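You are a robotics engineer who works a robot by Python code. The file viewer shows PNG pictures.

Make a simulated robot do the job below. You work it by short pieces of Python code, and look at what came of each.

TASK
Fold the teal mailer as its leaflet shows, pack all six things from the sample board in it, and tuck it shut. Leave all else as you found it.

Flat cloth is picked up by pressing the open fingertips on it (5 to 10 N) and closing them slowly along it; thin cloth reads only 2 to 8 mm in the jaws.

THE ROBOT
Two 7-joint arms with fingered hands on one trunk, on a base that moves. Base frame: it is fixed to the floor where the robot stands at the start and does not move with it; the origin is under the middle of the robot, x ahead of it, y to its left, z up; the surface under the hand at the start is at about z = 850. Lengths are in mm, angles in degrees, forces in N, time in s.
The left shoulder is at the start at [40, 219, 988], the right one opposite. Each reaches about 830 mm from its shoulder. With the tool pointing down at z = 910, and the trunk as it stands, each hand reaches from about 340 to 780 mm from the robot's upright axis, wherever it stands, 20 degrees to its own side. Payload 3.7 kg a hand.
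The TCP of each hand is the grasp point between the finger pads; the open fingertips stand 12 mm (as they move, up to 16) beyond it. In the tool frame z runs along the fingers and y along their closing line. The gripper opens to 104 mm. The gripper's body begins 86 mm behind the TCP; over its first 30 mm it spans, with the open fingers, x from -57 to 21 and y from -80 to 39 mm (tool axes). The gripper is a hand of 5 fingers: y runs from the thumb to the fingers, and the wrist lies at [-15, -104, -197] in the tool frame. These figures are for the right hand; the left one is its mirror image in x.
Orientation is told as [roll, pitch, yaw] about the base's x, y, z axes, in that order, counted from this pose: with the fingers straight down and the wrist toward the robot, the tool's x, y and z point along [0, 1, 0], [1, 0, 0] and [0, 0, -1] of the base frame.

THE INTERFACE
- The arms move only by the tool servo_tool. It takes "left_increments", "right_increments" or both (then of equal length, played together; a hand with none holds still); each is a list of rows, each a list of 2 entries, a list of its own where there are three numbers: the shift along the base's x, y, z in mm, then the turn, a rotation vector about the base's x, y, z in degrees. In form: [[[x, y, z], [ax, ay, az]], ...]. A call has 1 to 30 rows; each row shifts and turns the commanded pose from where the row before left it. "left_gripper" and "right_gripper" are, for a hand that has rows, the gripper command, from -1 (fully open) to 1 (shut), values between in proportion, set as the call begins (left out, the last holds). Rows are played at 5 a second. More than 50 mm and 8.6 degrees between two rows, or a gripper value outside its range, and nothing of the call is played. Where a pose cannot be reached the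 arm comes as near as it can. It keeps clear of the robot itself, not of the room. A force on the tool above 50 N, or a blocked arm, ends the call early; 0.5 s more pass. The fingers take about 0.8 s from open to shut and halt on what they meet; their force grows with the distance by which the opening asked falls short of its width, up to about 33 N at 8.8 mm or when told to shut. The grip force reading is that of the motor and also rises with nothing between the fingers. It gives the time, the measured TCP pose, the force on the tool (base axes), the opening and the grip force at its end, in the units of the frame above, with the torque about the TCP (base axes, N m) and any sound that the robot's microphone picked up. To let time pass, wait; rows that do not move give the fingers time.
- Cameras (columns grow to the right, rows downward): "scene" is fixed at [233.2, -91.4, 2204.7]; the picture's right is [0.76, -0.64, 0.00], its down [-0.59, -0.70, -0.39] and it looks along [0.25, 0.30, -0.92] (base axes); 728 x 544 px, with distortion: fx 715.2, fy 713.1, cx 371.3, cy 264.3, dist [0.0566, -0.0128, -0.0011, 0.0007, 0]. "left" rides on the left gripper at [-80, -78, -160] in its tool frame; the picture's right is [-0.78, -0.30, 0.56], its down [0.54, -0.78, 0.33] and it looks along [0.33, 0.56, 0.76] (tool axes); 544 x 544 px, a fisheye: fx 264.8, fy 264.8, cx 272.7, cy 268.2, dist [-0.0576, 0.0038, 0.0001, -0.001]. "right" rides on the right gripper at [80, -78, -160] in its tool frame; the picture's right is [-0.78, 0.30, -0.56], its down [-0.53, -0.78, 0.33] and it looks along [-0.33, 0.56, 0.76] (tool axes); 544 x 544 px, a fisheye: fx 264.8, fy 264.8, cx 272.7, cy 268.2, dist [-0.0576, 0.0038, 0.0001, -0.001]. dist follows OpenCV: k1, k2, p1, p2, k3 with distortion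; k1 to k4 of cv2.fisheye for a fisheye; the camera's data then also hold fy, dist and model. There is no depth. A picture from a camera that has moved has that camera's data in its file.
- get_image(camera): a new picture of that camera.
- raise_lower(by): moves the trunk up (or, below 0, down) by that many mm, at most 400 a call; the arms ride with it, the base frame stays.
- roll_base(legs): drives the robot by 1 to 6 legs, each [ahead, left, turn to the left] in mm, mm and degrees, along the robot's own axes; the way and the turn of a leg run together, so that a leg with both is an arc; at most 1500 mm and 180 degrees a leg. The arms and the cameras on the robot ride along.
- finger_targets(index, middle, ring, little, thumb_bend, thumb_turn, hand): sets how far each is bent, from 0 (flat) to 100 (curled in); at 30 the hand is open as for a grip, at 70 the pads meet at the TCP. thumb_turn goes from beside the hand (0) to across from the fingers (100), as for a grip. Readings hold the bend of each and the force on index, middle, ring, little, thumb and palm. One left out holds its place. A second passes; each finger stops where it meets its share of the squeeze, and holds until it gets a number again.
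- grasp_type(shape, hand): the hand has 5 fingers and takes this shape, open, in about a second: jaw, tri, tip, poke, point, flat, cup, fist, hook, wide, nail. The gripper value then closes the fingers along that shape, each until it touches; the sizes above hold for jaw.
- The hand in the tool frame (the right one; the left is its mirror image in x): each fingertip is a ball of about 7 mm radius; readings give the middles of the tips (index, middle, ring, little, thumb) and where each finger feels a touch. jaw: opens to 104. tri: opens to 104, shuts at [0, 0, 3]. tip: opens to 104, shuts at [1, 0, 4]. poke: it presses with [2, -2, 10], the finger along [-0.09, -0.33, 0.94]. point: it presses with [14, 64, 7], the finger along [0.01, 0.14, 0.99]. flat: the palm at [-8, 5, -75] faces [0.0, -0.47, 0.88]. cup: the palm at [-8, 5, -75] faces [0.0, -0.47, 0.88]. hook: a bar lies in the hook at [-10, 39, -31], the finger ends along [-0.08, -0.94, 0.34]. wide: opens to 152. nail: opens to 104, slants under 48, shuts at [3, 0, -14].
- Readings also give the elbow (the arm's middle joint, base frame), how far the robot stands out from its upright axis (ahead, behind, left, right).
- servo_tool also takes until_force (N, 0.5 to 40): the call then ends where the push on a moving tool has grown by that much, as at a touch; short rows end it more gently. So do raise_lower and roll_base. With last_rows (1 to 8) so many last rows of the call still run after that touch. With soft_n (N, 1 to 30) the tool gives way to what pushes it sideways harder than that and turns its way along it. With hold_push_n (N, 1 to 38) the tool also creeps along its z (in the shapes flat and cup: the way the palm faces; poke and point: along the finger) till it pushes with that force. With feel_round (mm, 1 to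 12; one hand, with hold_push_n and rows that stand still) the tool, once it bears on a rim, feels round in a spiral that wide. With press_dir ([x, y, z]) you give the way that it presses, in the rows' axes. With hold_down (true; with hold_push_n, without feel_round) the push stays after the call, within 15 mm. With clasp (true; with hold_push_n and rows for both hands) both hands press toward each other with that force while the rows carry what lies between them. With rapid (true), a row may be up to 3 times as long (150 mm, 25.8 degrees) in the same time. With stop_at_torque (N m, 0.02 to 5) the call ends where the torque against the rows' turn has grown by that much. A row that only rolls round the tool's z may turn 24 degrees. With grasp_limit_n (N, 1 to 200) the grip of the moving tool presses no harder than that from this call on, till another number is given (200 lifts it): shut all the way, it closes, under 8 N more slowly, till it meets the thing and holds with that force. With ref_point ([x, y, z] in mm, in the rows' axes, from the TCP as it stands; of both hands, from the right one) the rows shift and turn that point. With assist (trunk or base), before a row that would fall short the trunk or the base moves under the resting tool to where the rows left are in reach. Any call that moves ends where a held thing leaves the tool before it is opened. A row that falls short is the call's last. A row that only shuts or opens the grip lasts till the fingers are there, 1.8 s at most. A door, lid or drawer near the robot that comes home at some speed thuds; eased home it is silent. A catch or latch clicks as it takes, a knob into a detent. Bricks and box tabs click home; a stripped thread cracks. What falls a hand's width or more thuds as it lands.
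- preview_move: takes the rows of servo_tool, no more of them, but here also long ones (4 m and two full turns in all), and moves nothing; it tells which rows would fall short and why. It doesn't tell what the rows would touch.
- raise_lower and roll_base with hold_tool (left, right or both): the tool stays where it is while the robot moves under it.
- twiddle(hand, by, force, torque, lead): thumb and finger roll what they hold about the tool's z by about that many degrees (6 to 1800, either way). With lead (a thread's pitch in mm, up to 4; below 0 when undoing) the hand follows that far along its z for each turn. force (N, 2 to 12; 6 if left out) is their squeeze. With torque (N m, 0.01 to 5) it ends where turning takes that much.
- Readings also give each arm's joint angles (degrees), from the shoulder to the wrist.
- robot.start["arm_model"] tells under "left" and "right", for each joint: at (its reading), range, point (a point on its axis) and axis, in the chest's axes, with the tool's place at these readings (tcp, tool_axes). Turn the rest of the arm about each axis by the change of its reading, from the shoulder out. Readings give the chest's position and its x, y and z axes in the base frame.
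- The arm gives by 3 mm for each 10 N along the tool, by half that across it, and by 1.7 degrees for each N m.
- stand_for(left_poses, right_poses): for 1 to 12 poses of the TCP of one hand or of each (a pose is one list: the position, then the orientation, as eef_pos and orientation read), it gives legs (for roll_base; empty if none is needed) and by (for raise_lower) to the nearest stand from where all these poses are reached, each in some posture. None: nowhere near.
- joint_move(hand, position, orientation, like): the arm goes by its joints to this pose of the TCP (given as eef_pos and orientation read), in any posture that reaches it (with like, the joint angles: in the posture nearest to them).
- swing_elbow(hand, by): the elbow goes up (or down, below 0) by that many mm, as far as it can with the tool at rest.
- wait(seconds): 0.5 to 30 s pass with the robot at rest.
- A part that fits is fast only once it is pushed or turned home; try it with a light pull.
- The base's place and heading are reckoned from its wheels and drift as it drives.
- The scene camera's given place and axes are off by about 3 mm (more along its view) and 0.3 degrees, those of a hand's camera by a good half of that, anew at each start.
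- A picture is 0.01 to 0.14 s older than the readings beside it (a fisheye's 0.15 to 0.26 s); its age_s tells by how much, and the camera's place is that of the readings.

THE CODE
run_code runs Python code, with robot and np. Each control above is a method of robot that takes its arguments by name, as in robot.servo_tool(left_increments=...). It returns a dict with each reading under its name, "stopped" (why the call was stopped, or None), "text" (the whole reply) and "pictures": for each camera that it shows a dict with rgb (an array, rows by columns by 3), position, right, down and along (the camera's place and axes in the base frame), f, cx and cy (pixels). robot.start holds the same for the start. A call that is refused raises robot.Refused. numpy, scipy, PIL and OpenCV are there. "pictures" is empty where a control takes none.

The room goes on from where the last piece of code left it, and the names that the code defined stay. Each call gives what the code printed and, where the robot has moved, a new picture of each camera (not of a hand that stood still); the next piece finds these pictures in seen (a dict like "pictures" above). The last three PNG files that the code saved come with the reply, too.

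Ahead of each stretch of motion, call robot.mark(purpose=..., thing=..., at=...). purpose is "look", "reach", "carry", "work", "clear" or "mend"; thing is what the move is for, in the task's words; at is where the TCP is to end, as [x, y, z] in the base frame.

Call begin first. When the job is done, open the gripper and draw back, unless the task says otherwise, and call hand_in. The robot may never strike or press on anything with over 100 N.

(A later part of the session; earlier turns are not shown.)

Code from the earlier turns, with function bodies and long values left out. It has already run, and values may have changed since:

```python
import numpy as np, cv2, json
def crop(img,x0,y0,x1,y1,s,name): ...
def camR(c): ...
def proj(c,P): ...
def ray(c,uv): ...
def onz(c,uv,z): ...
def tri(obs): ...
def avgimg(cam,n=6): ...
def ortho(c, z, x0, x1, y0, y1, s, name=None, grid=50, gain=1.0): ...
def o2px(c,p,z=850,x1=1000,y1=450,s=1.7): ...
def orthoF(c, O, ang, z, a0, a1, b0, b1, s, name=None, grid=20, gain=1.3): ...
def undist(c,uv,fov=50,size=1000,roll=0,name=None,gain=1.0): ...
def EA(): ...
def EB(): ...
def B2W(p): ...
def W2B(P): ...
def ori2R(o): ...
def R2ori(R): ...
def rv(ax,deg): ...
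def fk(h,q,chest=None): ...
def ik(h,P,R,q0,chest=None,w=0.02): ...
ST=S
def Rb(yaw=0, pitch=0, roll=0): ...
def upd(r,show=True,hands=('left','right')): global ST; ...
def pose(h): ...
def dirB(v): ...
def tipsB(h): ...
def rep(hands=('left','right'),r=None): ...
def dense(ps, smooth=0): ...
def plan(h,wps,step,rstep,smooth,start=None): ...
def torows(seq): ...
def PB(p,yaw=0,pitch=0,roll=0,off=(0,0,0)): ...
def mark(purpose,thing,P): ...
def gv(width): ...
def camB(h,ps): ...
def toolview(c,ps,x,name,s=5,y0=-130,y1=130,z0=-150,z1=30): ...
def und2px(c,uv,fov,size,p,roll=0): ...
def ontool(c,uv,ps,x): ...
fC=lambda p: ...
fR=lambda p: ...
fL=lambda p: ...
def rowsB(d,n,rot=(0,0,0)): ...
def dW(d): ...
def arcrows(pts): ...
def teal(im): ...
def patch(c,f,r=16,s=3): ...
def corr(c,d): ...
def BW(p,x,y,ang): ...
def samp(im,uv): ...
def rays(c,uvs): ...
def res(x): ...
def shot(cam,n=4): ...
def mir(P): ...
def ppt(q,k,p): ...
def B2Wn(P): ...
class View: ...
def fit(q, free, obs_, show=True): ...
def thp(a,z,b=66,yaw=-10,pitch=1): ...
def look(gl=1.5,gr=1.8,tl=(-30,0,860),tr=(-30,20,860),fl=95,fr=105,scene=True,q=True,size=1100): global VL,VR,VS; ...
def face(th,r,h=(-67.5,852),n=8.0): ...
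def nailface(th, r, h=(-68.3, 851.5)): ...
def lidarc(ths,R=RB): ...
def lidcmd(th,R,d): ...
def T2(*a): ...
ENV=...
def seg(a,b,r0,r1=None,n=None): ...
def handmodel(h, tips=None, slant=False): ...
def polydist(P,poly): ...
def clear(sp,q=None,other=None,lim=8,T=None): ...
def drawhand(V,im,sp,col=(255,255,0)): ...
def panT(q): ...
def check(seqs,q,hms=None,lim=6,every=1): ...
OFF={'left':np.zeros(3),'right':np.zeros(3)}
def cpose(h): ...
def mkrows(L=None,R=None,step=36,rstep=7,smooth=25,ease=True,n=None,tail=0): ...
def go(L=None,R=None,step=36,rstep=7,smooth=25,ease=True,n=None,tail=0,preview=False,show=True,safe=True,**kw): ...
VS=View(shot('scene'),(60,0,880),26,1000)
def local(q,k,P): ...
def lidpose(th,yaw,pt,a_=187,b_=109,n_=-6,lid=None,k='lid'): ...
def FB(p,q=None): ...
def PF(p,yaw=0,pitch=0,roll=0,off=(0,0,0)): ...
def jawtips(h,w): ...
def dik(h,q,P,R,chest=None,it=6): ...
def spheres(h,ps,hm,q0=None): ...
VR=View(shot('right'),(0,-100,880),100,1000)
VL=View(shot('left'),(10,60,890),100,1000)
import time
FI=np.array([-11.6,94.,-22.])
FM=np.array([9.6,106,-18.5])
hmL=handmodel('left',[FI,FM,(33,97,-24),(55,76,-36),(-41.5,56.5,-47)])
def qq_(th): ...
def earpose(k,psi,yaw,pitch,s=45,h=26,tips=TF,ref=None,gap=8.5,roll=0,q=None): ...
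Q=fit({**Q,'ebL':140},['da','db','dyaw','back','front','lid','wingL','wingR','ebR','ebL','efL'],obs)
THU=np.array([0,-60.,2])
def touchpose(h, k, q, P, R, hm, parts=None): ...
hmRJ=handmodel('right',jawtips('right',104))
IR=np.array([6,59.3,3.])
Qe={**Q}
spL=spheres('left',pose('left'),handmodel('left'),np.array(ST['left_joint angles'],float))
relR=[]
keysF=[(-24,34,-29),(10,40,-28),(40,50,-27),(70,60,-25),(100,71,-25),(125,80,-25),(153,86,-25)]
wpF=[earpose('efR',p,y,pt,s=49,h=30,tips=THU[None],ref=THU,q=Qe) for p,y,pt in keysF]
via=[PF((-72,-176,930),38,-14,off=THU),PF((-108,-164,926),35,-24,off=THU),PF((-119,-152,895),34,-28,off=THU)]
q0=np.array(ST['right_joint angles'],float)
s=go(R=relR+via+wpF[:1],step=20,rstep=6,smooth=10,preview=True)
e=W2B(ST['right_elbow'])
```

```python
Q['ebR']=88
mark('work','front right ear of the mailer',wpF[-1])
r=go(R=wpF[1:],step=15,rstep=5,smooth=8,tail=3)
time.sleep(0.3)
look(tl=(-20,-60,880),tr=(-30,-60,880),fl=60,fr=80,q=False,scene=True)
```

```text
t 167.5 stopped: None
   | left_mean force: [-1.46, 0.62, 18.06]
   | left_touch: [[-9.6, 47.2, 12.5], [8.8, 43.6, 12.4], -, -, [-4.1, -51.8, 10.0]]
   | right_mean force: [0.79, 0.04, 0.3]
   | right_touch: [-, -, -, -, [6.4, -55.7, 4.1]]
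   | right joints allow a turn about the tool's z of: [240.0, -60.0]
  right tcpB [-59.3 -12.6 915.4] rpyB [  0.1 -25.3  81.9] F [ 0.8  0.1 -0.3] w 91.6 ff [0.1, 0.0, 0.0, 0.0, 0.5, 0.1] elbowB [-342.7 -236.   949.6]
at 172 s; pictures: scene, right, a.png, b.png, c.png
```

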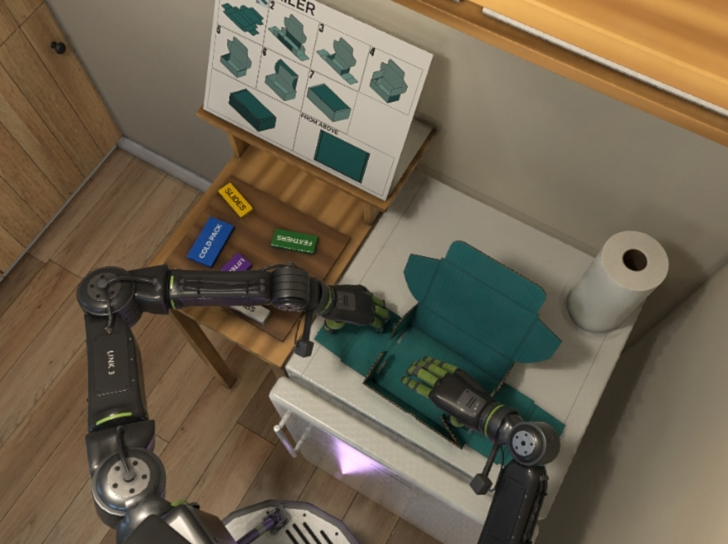

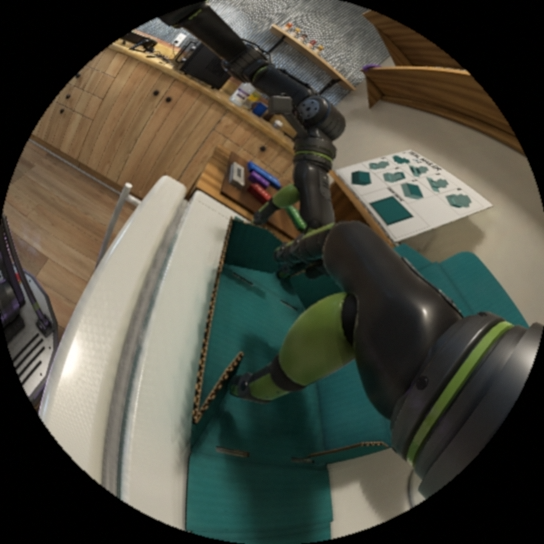

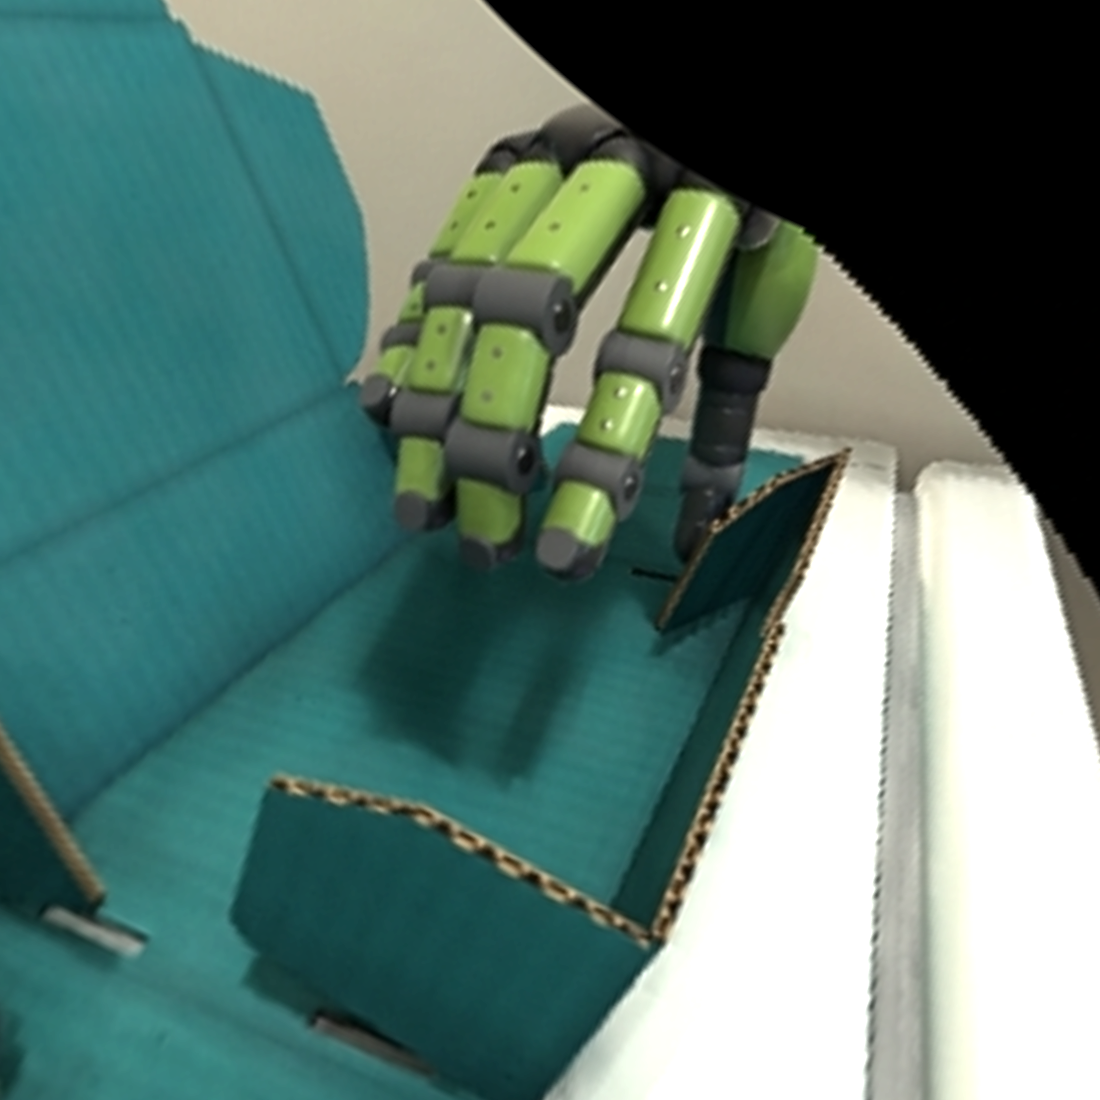

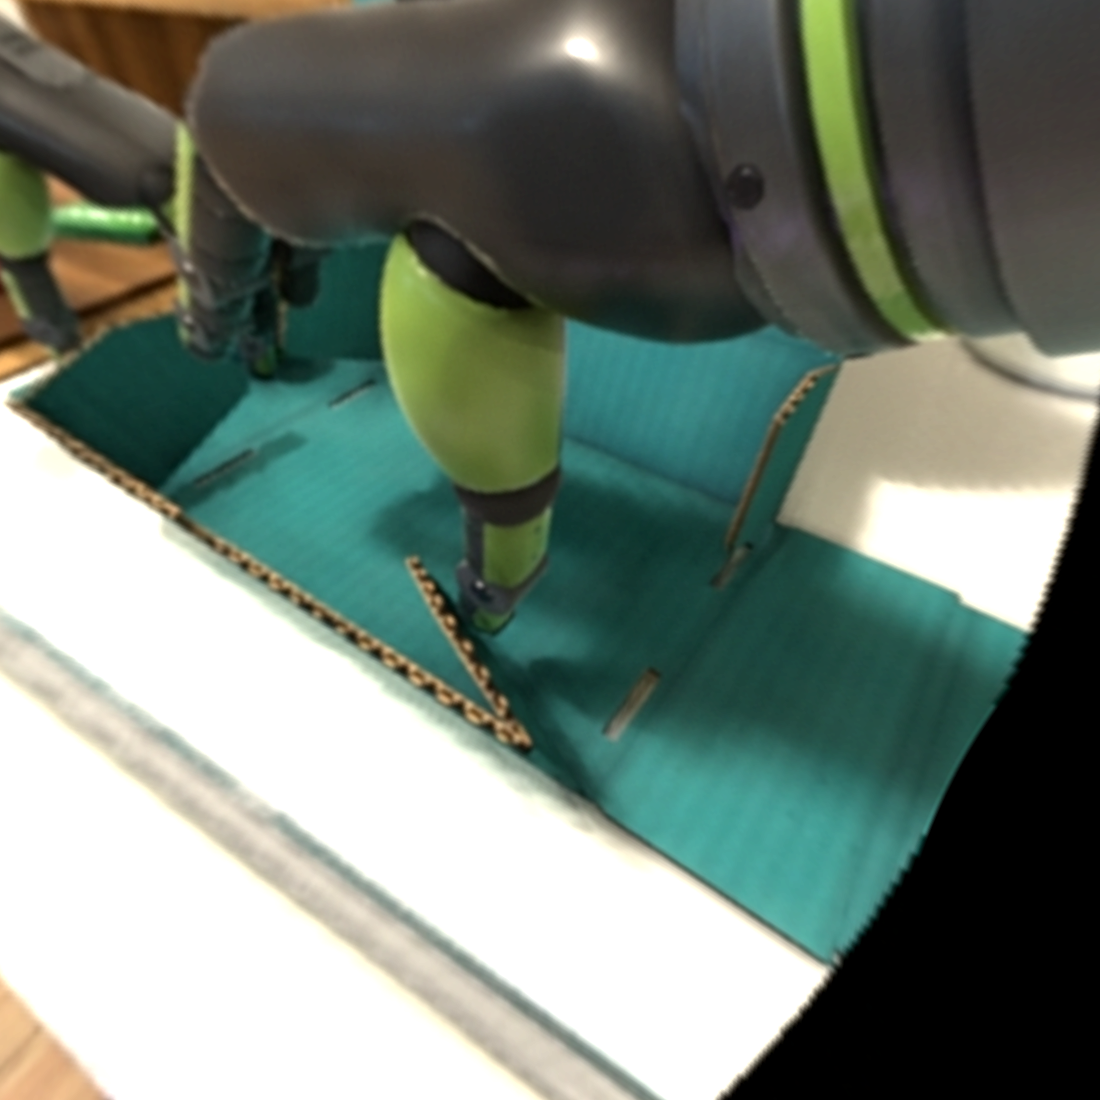

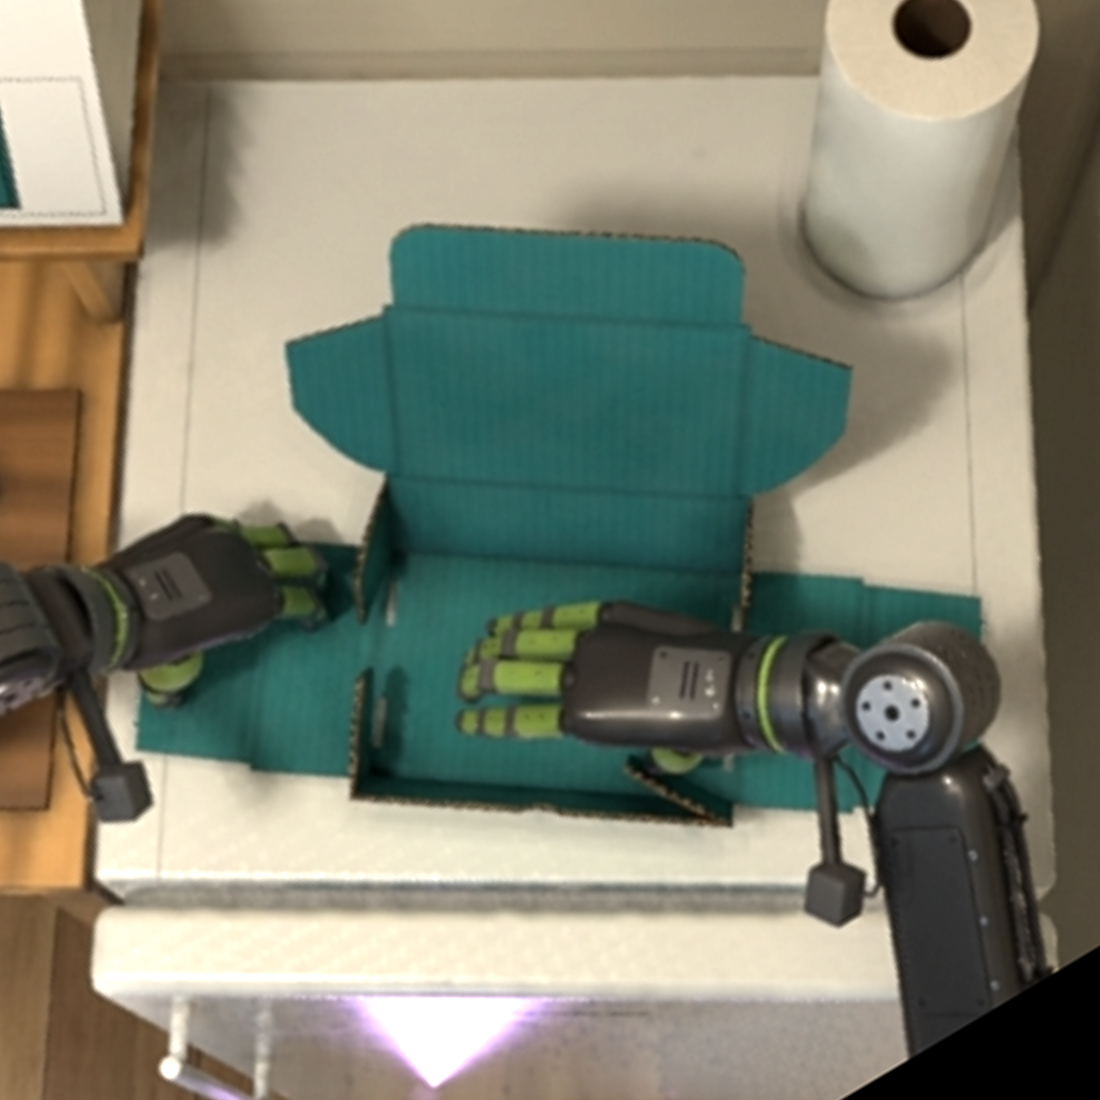

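```python
Q.update(efR=88,front=66); Qe={**Q}
TH80=np.array([0,-48.,3]); hm80=handmodel('right',jawtips('right',80))
relR=[earpose('efR',p,y,pt,s=50,h=h_,tips=TH80[None],ref=TH80,q=Q,gap=g) for p,y,pt,h_,g in [(128,78,-24,33,9),(102,68,-20,48,11)]]
pinR=PF((-74,-24,893),5,0)
relR+=[PF((-52,-102,938),52,-14,off=TH80),PF((-72,-36,942),20,-4),PF((-78,-24,925),5,0),pinR]
s=go(R=relR,step=24,rstep=7,smooth=12,preview=True)
check(s,Qe,{'right':hm80},lim=6)
```

```text
15 rows; every row is in reach
2 right thumb/efR:-1
3 right thumb/efR:-7 thumbtip/efR:-2
4 right thumb/efR:-3 thumbtip/efR:-6
5 right thumb/efR:5 thumbtip/efR:-2
6 right thumbtip/efR:4
at 174 s; pictures: scene
```

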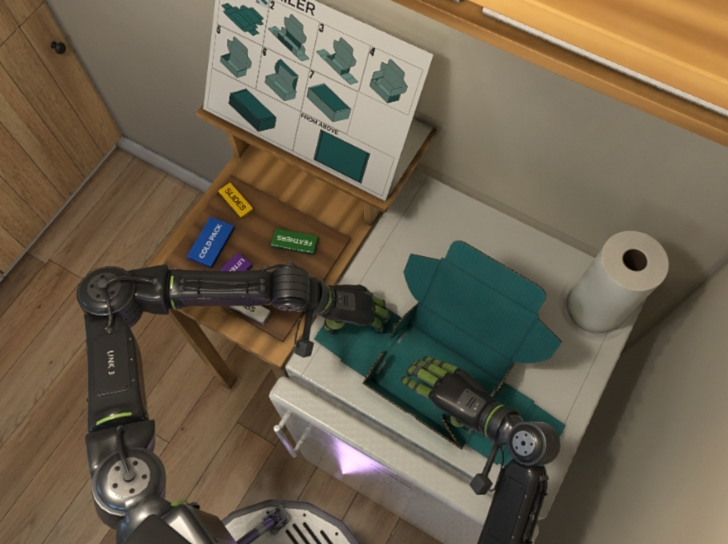

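```python
mark('reach','front wall of the mailer',pinR)
r=go(R=relR,step=24,rstep=7,smooth=12,right_gripper=gv(80),show=False)
r=upd(robot.servo_tool(right_increments=rowsB((3,0,0),3)+[[[0,0,0],[0,0,0]]]*3,right_gripper=1,grasp_limit_n=18))
print(ST['right_fingertips'])
time.sleep(0.3)
look(tl=(-20,20,880),tr=(-20,20,880),fl=70,fr=95,q=False,scene=True)
```

```text
t 181.9 stopped: None
   | left_mean force: [-1.98, 1.03, 17.71]
   | left_touch: [[-10.5, 46.9, 12.2], [8.9, 44.9, 12.3], -, -, [-3.7, -52.0, 10.4]]
   | right_mean force: [1.66, -2.42, 1.65]
   | right_touch: [[7.2, -3.3, 3.6], [-9.1, -5.1, 4.0], [-26.0, -6.9, 0.9], -, [0.8, -7.7, 1.0]]
   | right joints allow a turn about the tool's z of: [130.0, -150.0]
  left tcpB [  1.8 183.2 862.7] rpyB [ -0.   -0.8 -55.8] F [-0.9  1.5 17.5] w 73.9 ff [6.5, 1.9, 0.1, 0.1, 9.0, 0.0] elbowB [-218.5  518.1 1078.2]
  right tcpB [-81.9 -24.9 894.9] rpyB [-0.1 -0.1  0.9] F [ 1.2 -3.1  1.1] w 0.1 ff [12.9, 3.5, 1.1, 0.0, 16.7, 0.0] elbowB [-339.6 -257.9  967.3]
[[6.8, 0.8, 3.9], [-9.5, 0.3, 2.5], [-27.1, -0.8, -0.9], [-42.8, 0.3, -12.0], [0.9, -12.8, 2.4]]
at 182 s; pictures: scene, right, a.png, b.png, c.png
```

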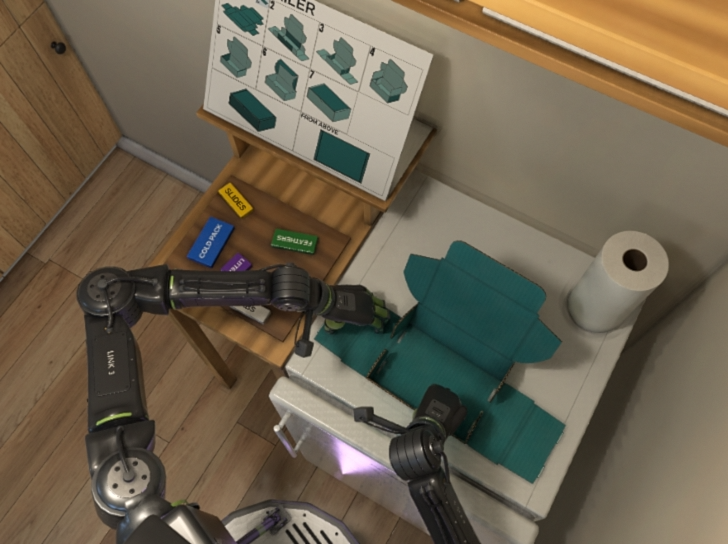

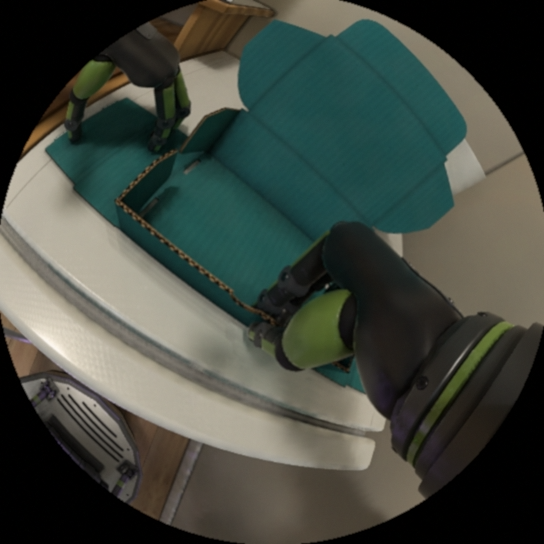

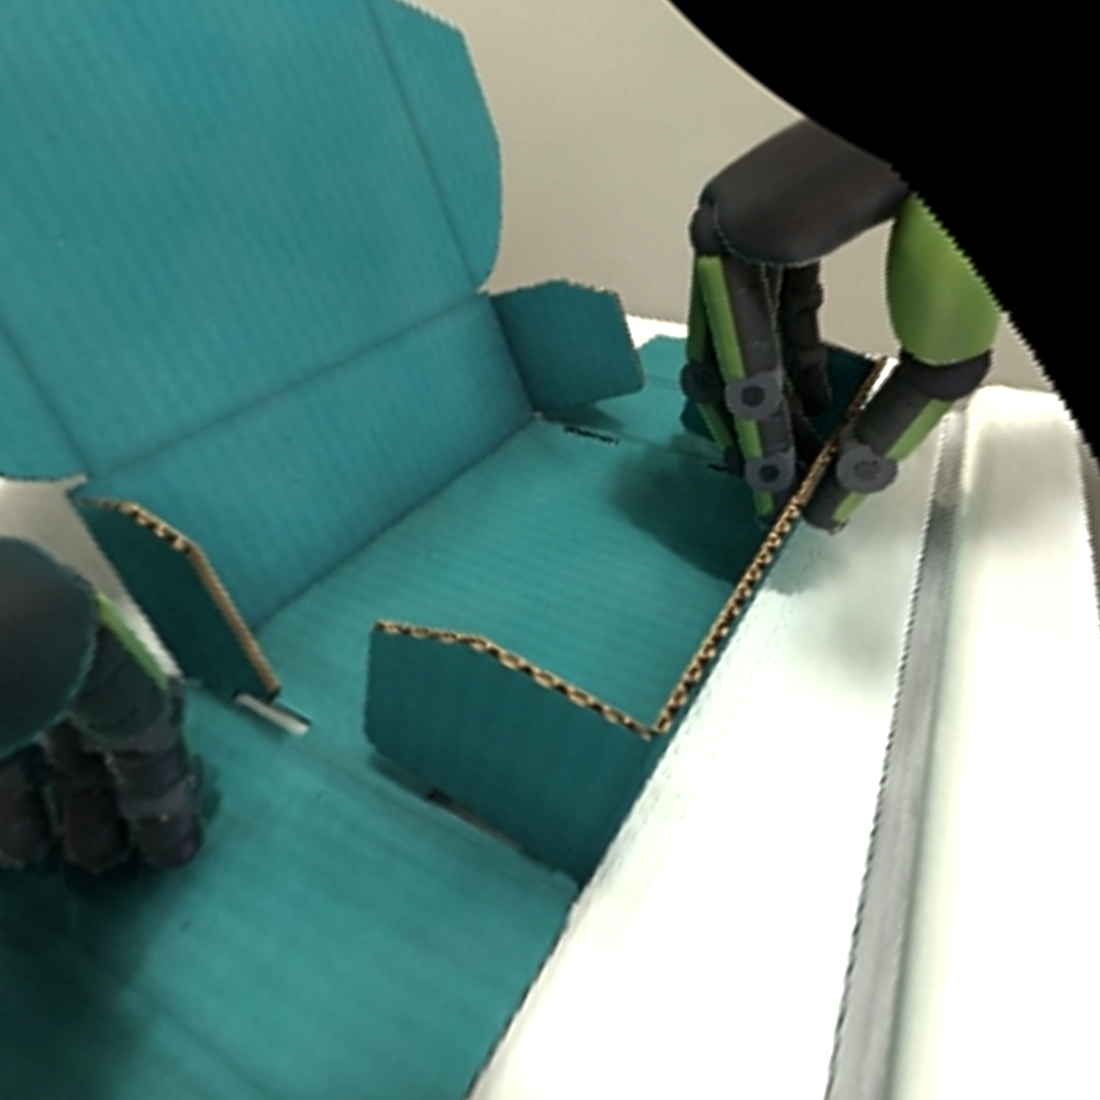

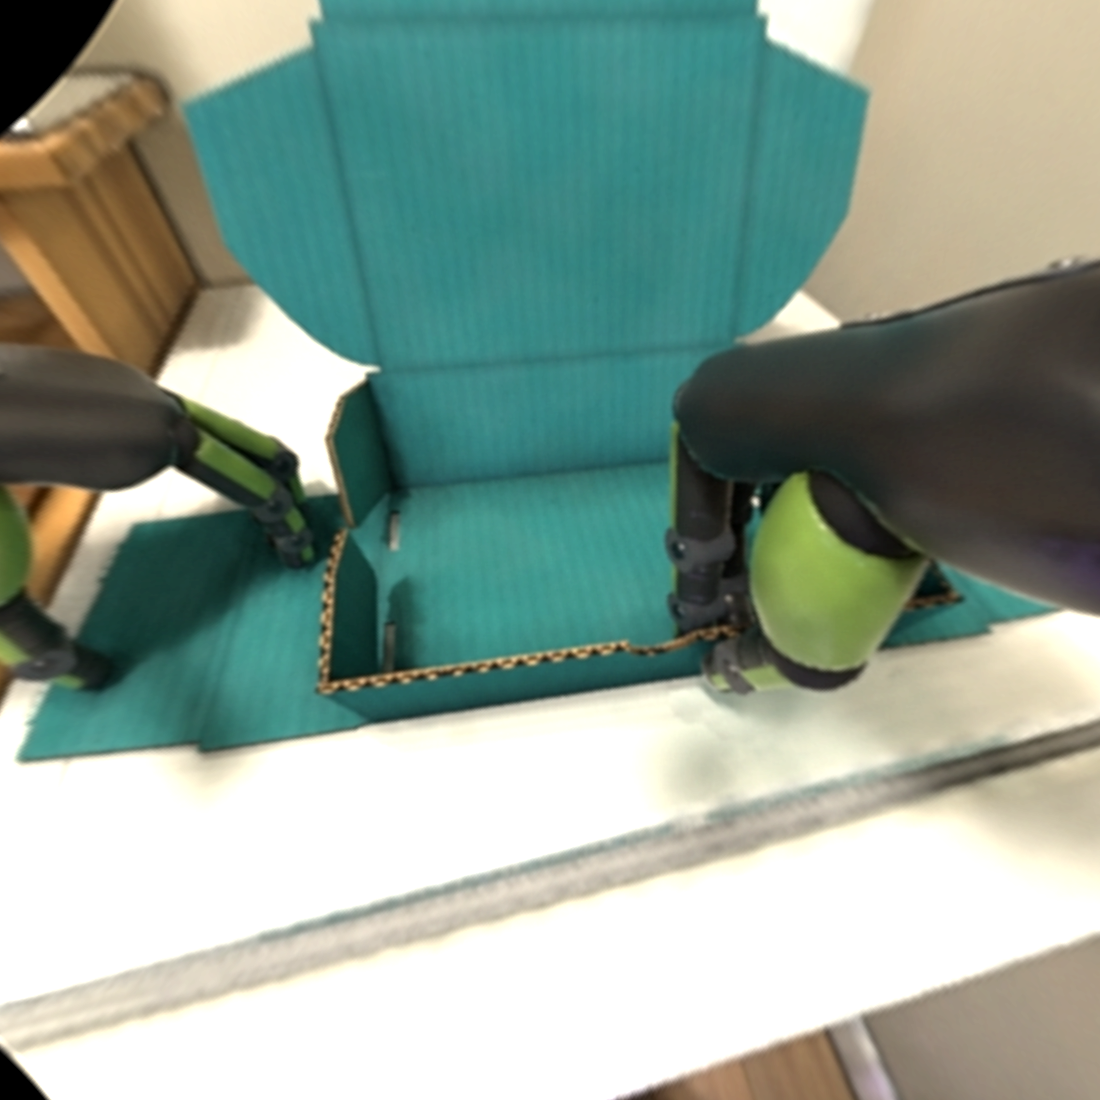

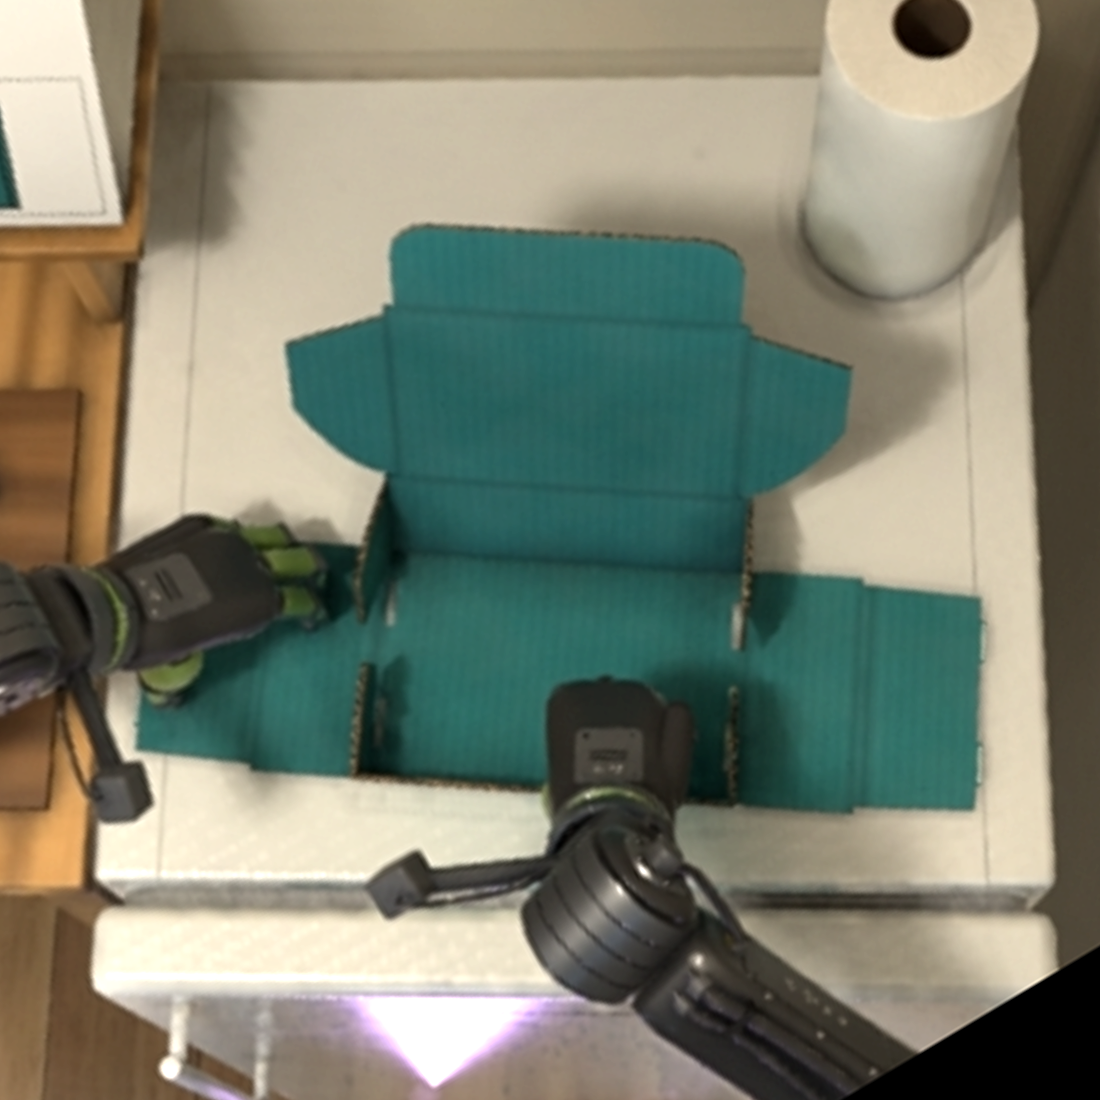

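```python
obs=[(VS,(135,749),'inL',(-63.5,241.5,1.5)),(VS,(252,769),'sideL',(-69,172,1.5)),(VS,(863,578),'sideR',(69,-172,1.5)),(VS,(981,598),'inR',(63.5,-241.5,1.5)),(VS,(975,808),'inR',(-63.5,-241.5,1.5)),(VS,(853,812),'sideR',(-69,-172,1.5)),
(VS,(852,368),'wingR',(243.5,-152.5)),(VS,(286,343),'wingL',(243.5,152.5)),(VS,(353,775),'front',(-133.3,104)),(VS,(736,802),'front',(-133.3,-104)),(VS,(734,690),'efR',(-115,-169)),(VS,(366,667),'efL',(-115,169)),
(VL,(655,735),'front',(-133.3,104)),(VL,(882,358),'front',(-133.3,-104)),(VL,(378,625),'efL',(-115,169)),(VL,(197,552),'ebL',(116,169)),(VL,(618,293),'ebR',(116,-169)),(VL,(72,492),'back',(133.5,104)),(VL,(580,884),'floor',(-69,105)),
(VR,(322,689),'front',(-133.3,104)),(VR,(960,599),'front',(-133.3,-104)),(VR,(343,533),'efL',(-115,169)),(VR,(328,440),'ebL',(116,169)),(VR,(367,375),'back',(133.5,104)),(VR,(19,759),'inL',(-63.5,241.5,1.5)),(VR,(200,750),'sideL',(-69,172,1.5)),(VR,(134,524),'inL',(63.5,241.5,1.5)),(VR,(183,104),'wingL',(243.5,152.5)),(VR,(868,91),'wingR',(243.5,-152.5)),(VR,(988,631),'sideR',(-69,-172,1.5))]
Q=fit(Q,['da','db','dyaw','back','front','wingL','wingR','ebR','ebL','efL','efR'],obs)
VL.img('a.png',Q); VR.img('b.png',Q)
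print([local(Q,'front',t) for t in tipsB('right')])
```

```text
{'da': np.float64(-8.5), 'db': np.float64(-5.1), 'dyaw': np.float64(-3.9), 'back': np.float64(66.8), 'front': np.float64(77.1), 'wingL': np.float64(4.0), 'wingR': np.float64(-0.8), 'ebR': np.float64(89.3), 'ebL': np.float64(81.5), 'efL': np.float64(88.9), 'efR': np.float64(91.9)} res [ 0.2  1.2  0.4  0.5 -1.6  0.4 -0.9 -0.4 -1.5  0.5 -1.3 -0.6 -0.4  0.2  0.1 -0.3 -0.4  1.6 -2.2  0.6  0.2 -0.3  0.4 -0.9  0.4 -3.9  0.5 -0.7 -0.6 -0.3  0.1
 -0.7 -0.1 -0.1  0.3 -0.5  1.   0.  -0.8 -1.4  0.8 -0.4  1.3 -1.9 -0.6 -0.8  0.2 -0.4 -1.4 -0.7  0.4 -1.4  0.4 -0.7  0.2 -0.5  0.7 -1.4  1.3 -0.3]
[array([-108.1,  -17.9,    6.3]), array([-109.3,  -34.2,    7.4]), array([-112.5,  -51.8,    8.5]), array([-122.9,  -67.4,   13.3]), array([-112.4,  -24.9,   -6.1])]
at 182 s; pictures: a.png, b.png
```

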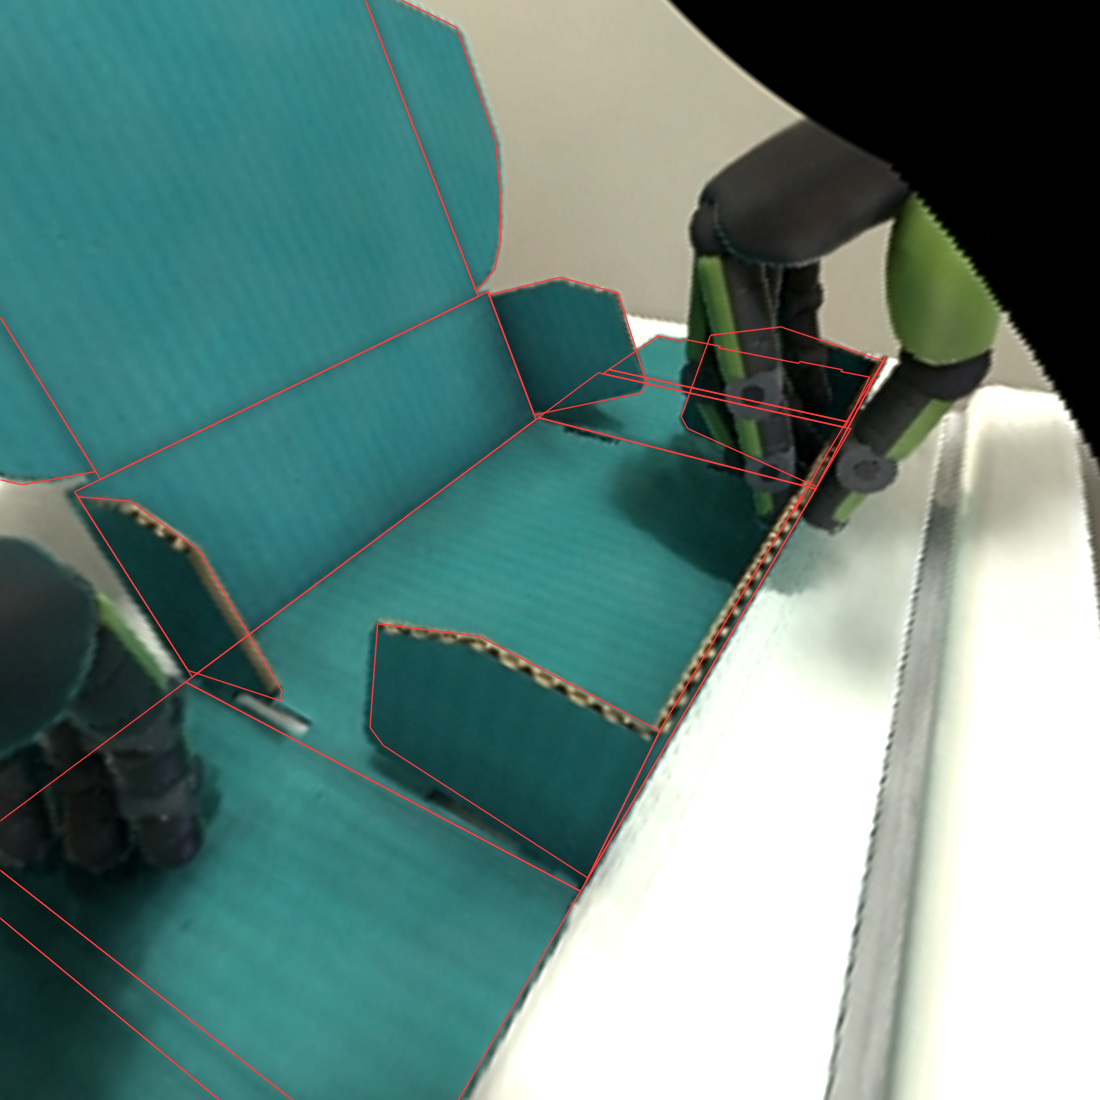

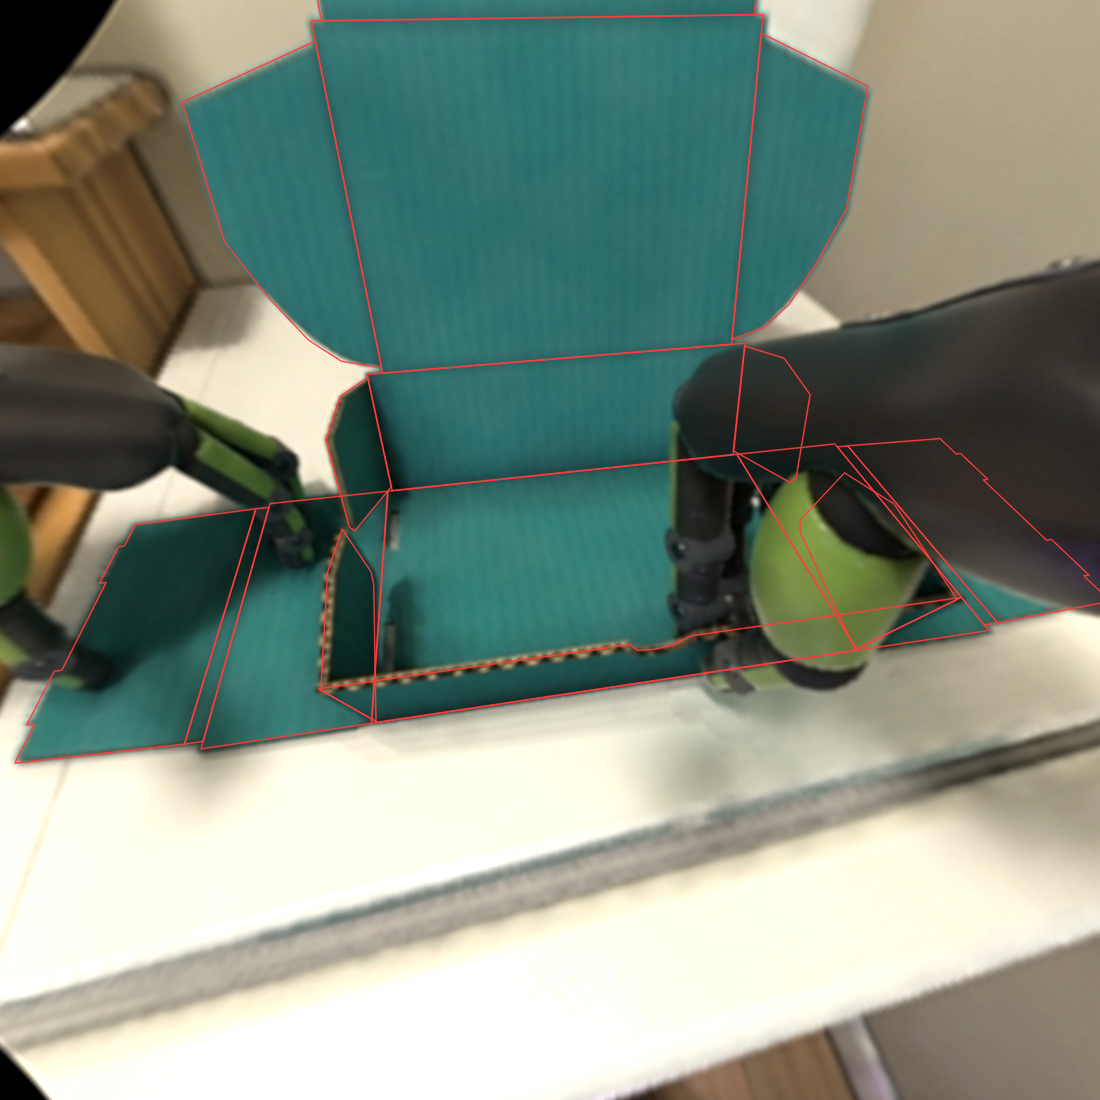

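```python
Z=[[[0,0,0],[0,0,0]]]
mark('work','front wall of the mailer, held upright',pose('right')[0]+np.array(dW((8,0,-1))))
r=upd(robot.servo_tool(right_increments=rowsB((8,0,-2),3,(0,6,0))+Z*2,hold_push_n=8,hold_down=True))
OFF['left']=np.array([0,0,-0.55*17.5])
w1=PF((30,222,875),-76,-4)
print(W2B(w1[0]+w1[1]@FM),clear(spheres('left',w1,hmL,np.array(ST['left_joint angles'],float)),Q,None,lim=12))
```

```text
t 183.1 stopped: None
   | left_mean force: [-0.36, 0.48, 17.92]
   | left_touch: [[-9.3, 47.3, 12.2], [7.9, 45.1, 12.0], -, -, [-4.1, -52.1, 9.6]]
   | right_mean force: [-0.67, -2.49, 8.76]
   | right_touch: [[2.3, -4.3, 3.5], [-9.2, -5.4, 2.6], [-27.0, -7.4, 0.2], -, [-0.6, -8.3, 2.0]]
   | right joints allow a turn about the tool's z of: [110.0, -120.0]
  left tcpB [  1.4 183.3 862.7] rpyB [  0.1  -0.8 -55.8] F [-0.5  1.7 17.9] w 73.7 ff [6.0, 2.2, 0.1, 0.0, 10.1, 0.0] elbowB [-218.5  518.1 1078.2]
  right tcpB [-74.  -22.6 895.4] rpyB [0.  6.  0.7] F [-1.3 -3.4  8.5] w 0.1 ff [10.3, 5.4, 1.3, 0.0, 16.4, 0.0] elbowB [-328.4 -243.2  981.7]
[ 64.2 113.3 900.8] indextip/ebL:10 middletip/ebL:7
at 183 s; pictures: scene, right
```

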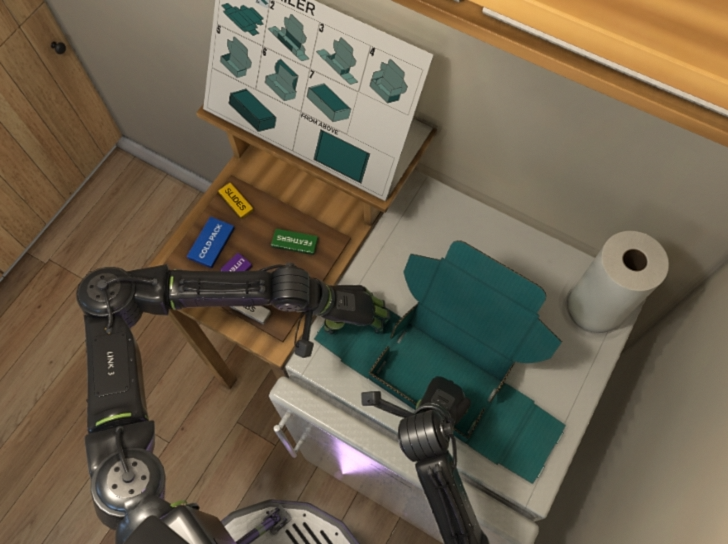

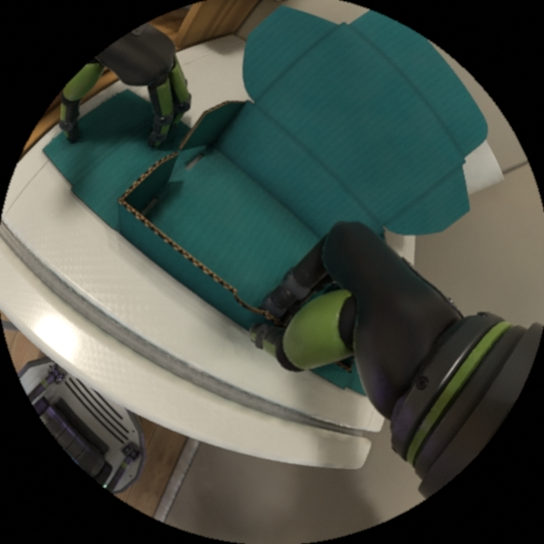

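```python
Q['front']=88
w1=PF((52,232,882),-78,-4)
def bk(th,p,yaw=-85,pt=-9): return PB(ppt({**Q,'back':th},'back',p),yaw+Q['dyaw'],pt,off=FI)
nud=[(67,bk(67,(112,135,-24),-82)),(67,bk(67,(110,97,-17))),(78,bk(78,(110,96,-8.5))),(91,bk(91,(110,96,-8.5)))]
q0=np.array(ST['left_joint angles'],float); spR=spheres('right',pose('right'),handmodel('right'),np.array(ST['right_joint angles'],float))
for th,w in [(67,w1)]+nud:
    print(th,W2B(w[0]),W2B(w[0]+w[1]@FI).round(),clear(spheres('left',w,hmL,q0),{**Q,'back':th},spR,lim=10),q0.round())
```

```text
67 [ 59.  222.9 882. ] [ 61. 130. 911.]  [ 77.  62. -80.  77. 118. -62. -57.]
67 [113.4 212.4 845.3] [108. 122. 882.]  [ 74.  49. -78.  50. 127. -68. -78.]
67 [108.3 174.5 846.2] [ 98.  85. 883.] index/back:0 index/lid:6 index/ebL:0 index/wingL:-2 indextip/back:6 indextip/ebL:7 [ 74.  45. -78.  50. 126. -68. -77.]
78 [ 93.4 174.5 853.4] [ 84.  85. 890.] index/back:-6 index/lid:2 index/ebL:-6 index/wingL:-6 indextip/back:-1 indextip/ebL:1 [ 74.  49. -79.  58. 125. -65. -73.]
91 [ 84.4 175.2 856.2] [ 75.  86. 893.] index/back:-2 index/lid:4 index/ebL:-2 index/wingL:-1 indextip/back:0 indextip/ebL:1 [ 74.  51. -79.  62. 125. -64. -71.]
at 183 s; pictures: none, as the robot has not moved
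```

```python
def wg(th,p,yaw=-88,pt=-18): return PB(ppt({**Q,'back':th},'wingL',p),yaw+Q['dyaw'],pt,off=FI)
w1=PF((70,250,885),-76,-8)
nud=[(67,wg(67,(142,152,-22),-82,-14)),(67,wg(67,(156,120,-22),-86,-18)),(80,wg(80,(160,118,-11),-88,-19)),(97,wg(97,(160,118,-9),-88,-19))]
q0=np.array(ST['left_joint angles'],float)
for th,w in [(67,w1)]+nud:
    print(th,W2B(w[0]),W2B(w[0]+w[1]@FI).round(),clear(spheres('left',w,hmL,q0),{**Q,'back':th},spR,lim=10),q0.round())
```

```text
67 [ 78.2 239.6 885. ] [ 83. 149. 920.]  [ 76.  62. -79.  71. 123. -62. -63.]
67 [121.1 226.8 867.6] [116. 140. 912.]  [ 74.  49. -75.  45. 132. -72. -82.]
67 [132.5 190.6 873.7] [121. 108. 924.] index/wingL:3 wrist/shelf:13 wrist/leaflet:14 forearm/shelf:25 forearm/leaflet:26 [ 76.  40. -74.  31. 134. -78. -89.]
80 [107.6 188.3 888.1] [ 93. 107. 939.] index/wingL:-3 indextip/wingL:2 [ 74.  47. -73.  46. 135. -75. -84.]
97 [ 78.9 190.1 891.3] [ 65. 109. 943.] index/wingL:1 indextip/wingL:0 [ 72.  54. -73.  60. 135. -70. -80.]
at 183 s; pictures: none, as the robot has not moved
```

```python
nud=[(67,wg(67,(140,150,-25),-76,-13)),(67,wg(67,(154,122,-27),-76,-17)),(80,wg(80,(159,119,-16),-81,-19)),(97,wg(97,(160,118,-10),-86,-19))]
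q0=np.array(ST['left_joint angles'],float); bad=False
for th,w in [(67,w1)]+nud:
    c=clear(spheres('left',w,hmL,q0),{**Q,'back':th},spR,lim=8); print(th,c); bad|=('shelf' in c or 'leaflet' in c)
assert not bad
mark('reach','back wall of the mailer',nud[1][1])
r=go(L=[PF((-2,194,884),-54,0),w1],step=30,rstep=7,smooth=12,show=False)
r=upd(robot.grasp_type(shape='flat',hand='left'))
print(ST['left_fingertips'],W2B(w1[0]))
```

```text
67 
67 
67 index/wingL:4
80 index/wingL:-1 indextip/wingL:6
97 index/wingL:2 indextip/wingL:1
t 186.2 stopped: None
   | right_touch: [[3.9, -4.0, 4.1], [-8.4, -5.5, 2.5], [-26.3, -6.9, 0.7], -, [0.3, -8.2, 2.3]]
  left tcpB [ 76.8 243.4 884.3] rpyB [ -0.2  -7.1 -79.4] F [-0.9  0.5  0.8] w 95.9 ff [0.0, 0.0, 0.1, 0.1, 0.0, 0.0] elbowB [-199.9  492.6 1069.5]
  right tcpB [-73.6 -23.4 894.2] rpyB [0.1 5.9 0.9] F [-0.5 -2.2  8.5] w 0.1 ff [11.9, 4.9, 1.2, 0.0, 17.8, 0.0] elbowB [-327.7 -247.1  977.8]
[[-11.4, 92.2, -20.2], [10.4, 101.3, -14.8], [32.2, 93.9, -19.0], [54.2, 72.2, -32.1], [-45.5, 53.9, -46.4]] [ 78.2 239.6 885. ]
at 186 s; pictures: scene, left
```

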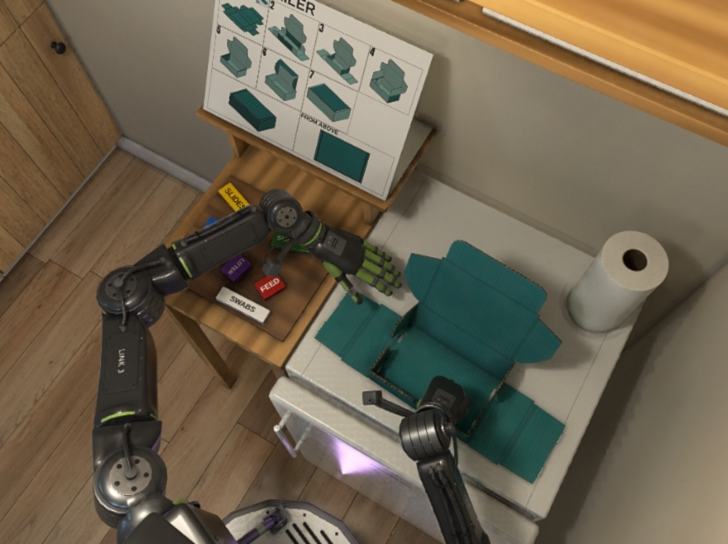

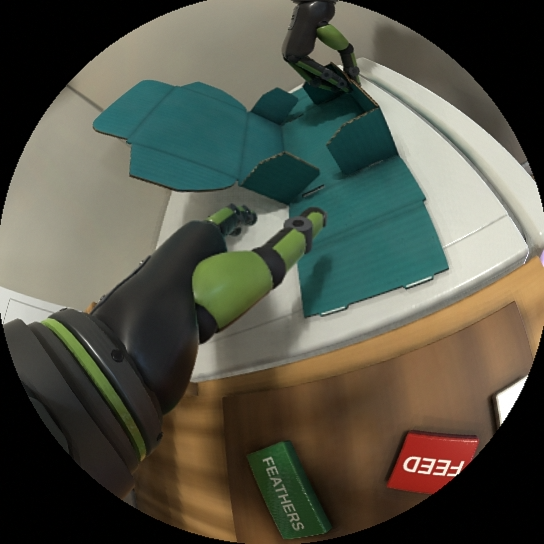

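```python
ENV['goods']=((-82,330,856),(150,575,875))
pre=PF((-28,263,862),-80,-2,off=FM)
out=[wg(86,(160,120,-12),-85,-19),wg(84,(150,170,-18),-82,-14),PF((55,225,905),-80,-8,off=FM),PF((-10,262,872),-80,-3,off=FM),pre]
q0=np.array(ST['left_joint angles'],float)
for w in out: print(clear(spheres('left',w,hmL,q0),{**Q,'back':84},spR,lim=8))
mark('work','back wall of the mailer',nud[-1][1])
r=go(L=[w for _,w in nud],step=16,rstep=6,smooth=8,tail=1)
c1=shot('right',1)
mark('reach','left side panel of the mailer',pre)
r=go(L=out,step=24,rstep=6,smooth=10,tail=1)
time.sleep(0.2)
look(tl=(0,150,870),tr=(0,100,880),fl=85,fr=95,q=False,scene=True)
```

```text
index/wingL:-5 indextip/wingL:0



indextip/table:7 middletip/fridge:5 middletip/table:7
t 188.7 stopped: None
   | left_touch: [[-15.8, 97.7, -23.4], -, -, -, -]
   | right_touch: [[4.1, -4.0, 4.3], [-9.0, -5.6, 2.5], [-26.9, -7.1, 1.0], -, [0.0, -7.9, 2.2]]
   | left joints allow a turn about the tool's z of: [60.0, -240.0]
  left tcpB [ 76.5 190.6 893.2] rpyB [  0.3 -19.5 -90.2] F [2.7 0.4 0.2] w 95.9 ff [2.7, 0.0, 0.0, 0.1, 0.0, 0.0] elbowB [-182.1  466.4 1048.5]
t 191.7 stopped: None
   | right_touch: [[3.6, -4.4, 4.8], [-10.8, -5.9, 3.1], [-25.8, -7.2, 0.0], -, [-0.8, -7.8, 2.0]]
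   | left joints allow a turn about the tool's z of: [130.0, -40.0]
  left tcpB [-40.  357.8 838.8] rpyB [ -0.1  -1.9 -83.7] F [ 0.7 -0.1 -1.1] w 95.9 ff [0.0, 0.0, 0.0, 0.0, 0.0, 0.0] elbowB [-303.3  574.2 1105.9]
at 192 s; pictures: scene, left, a.png, b.png, c.png
```

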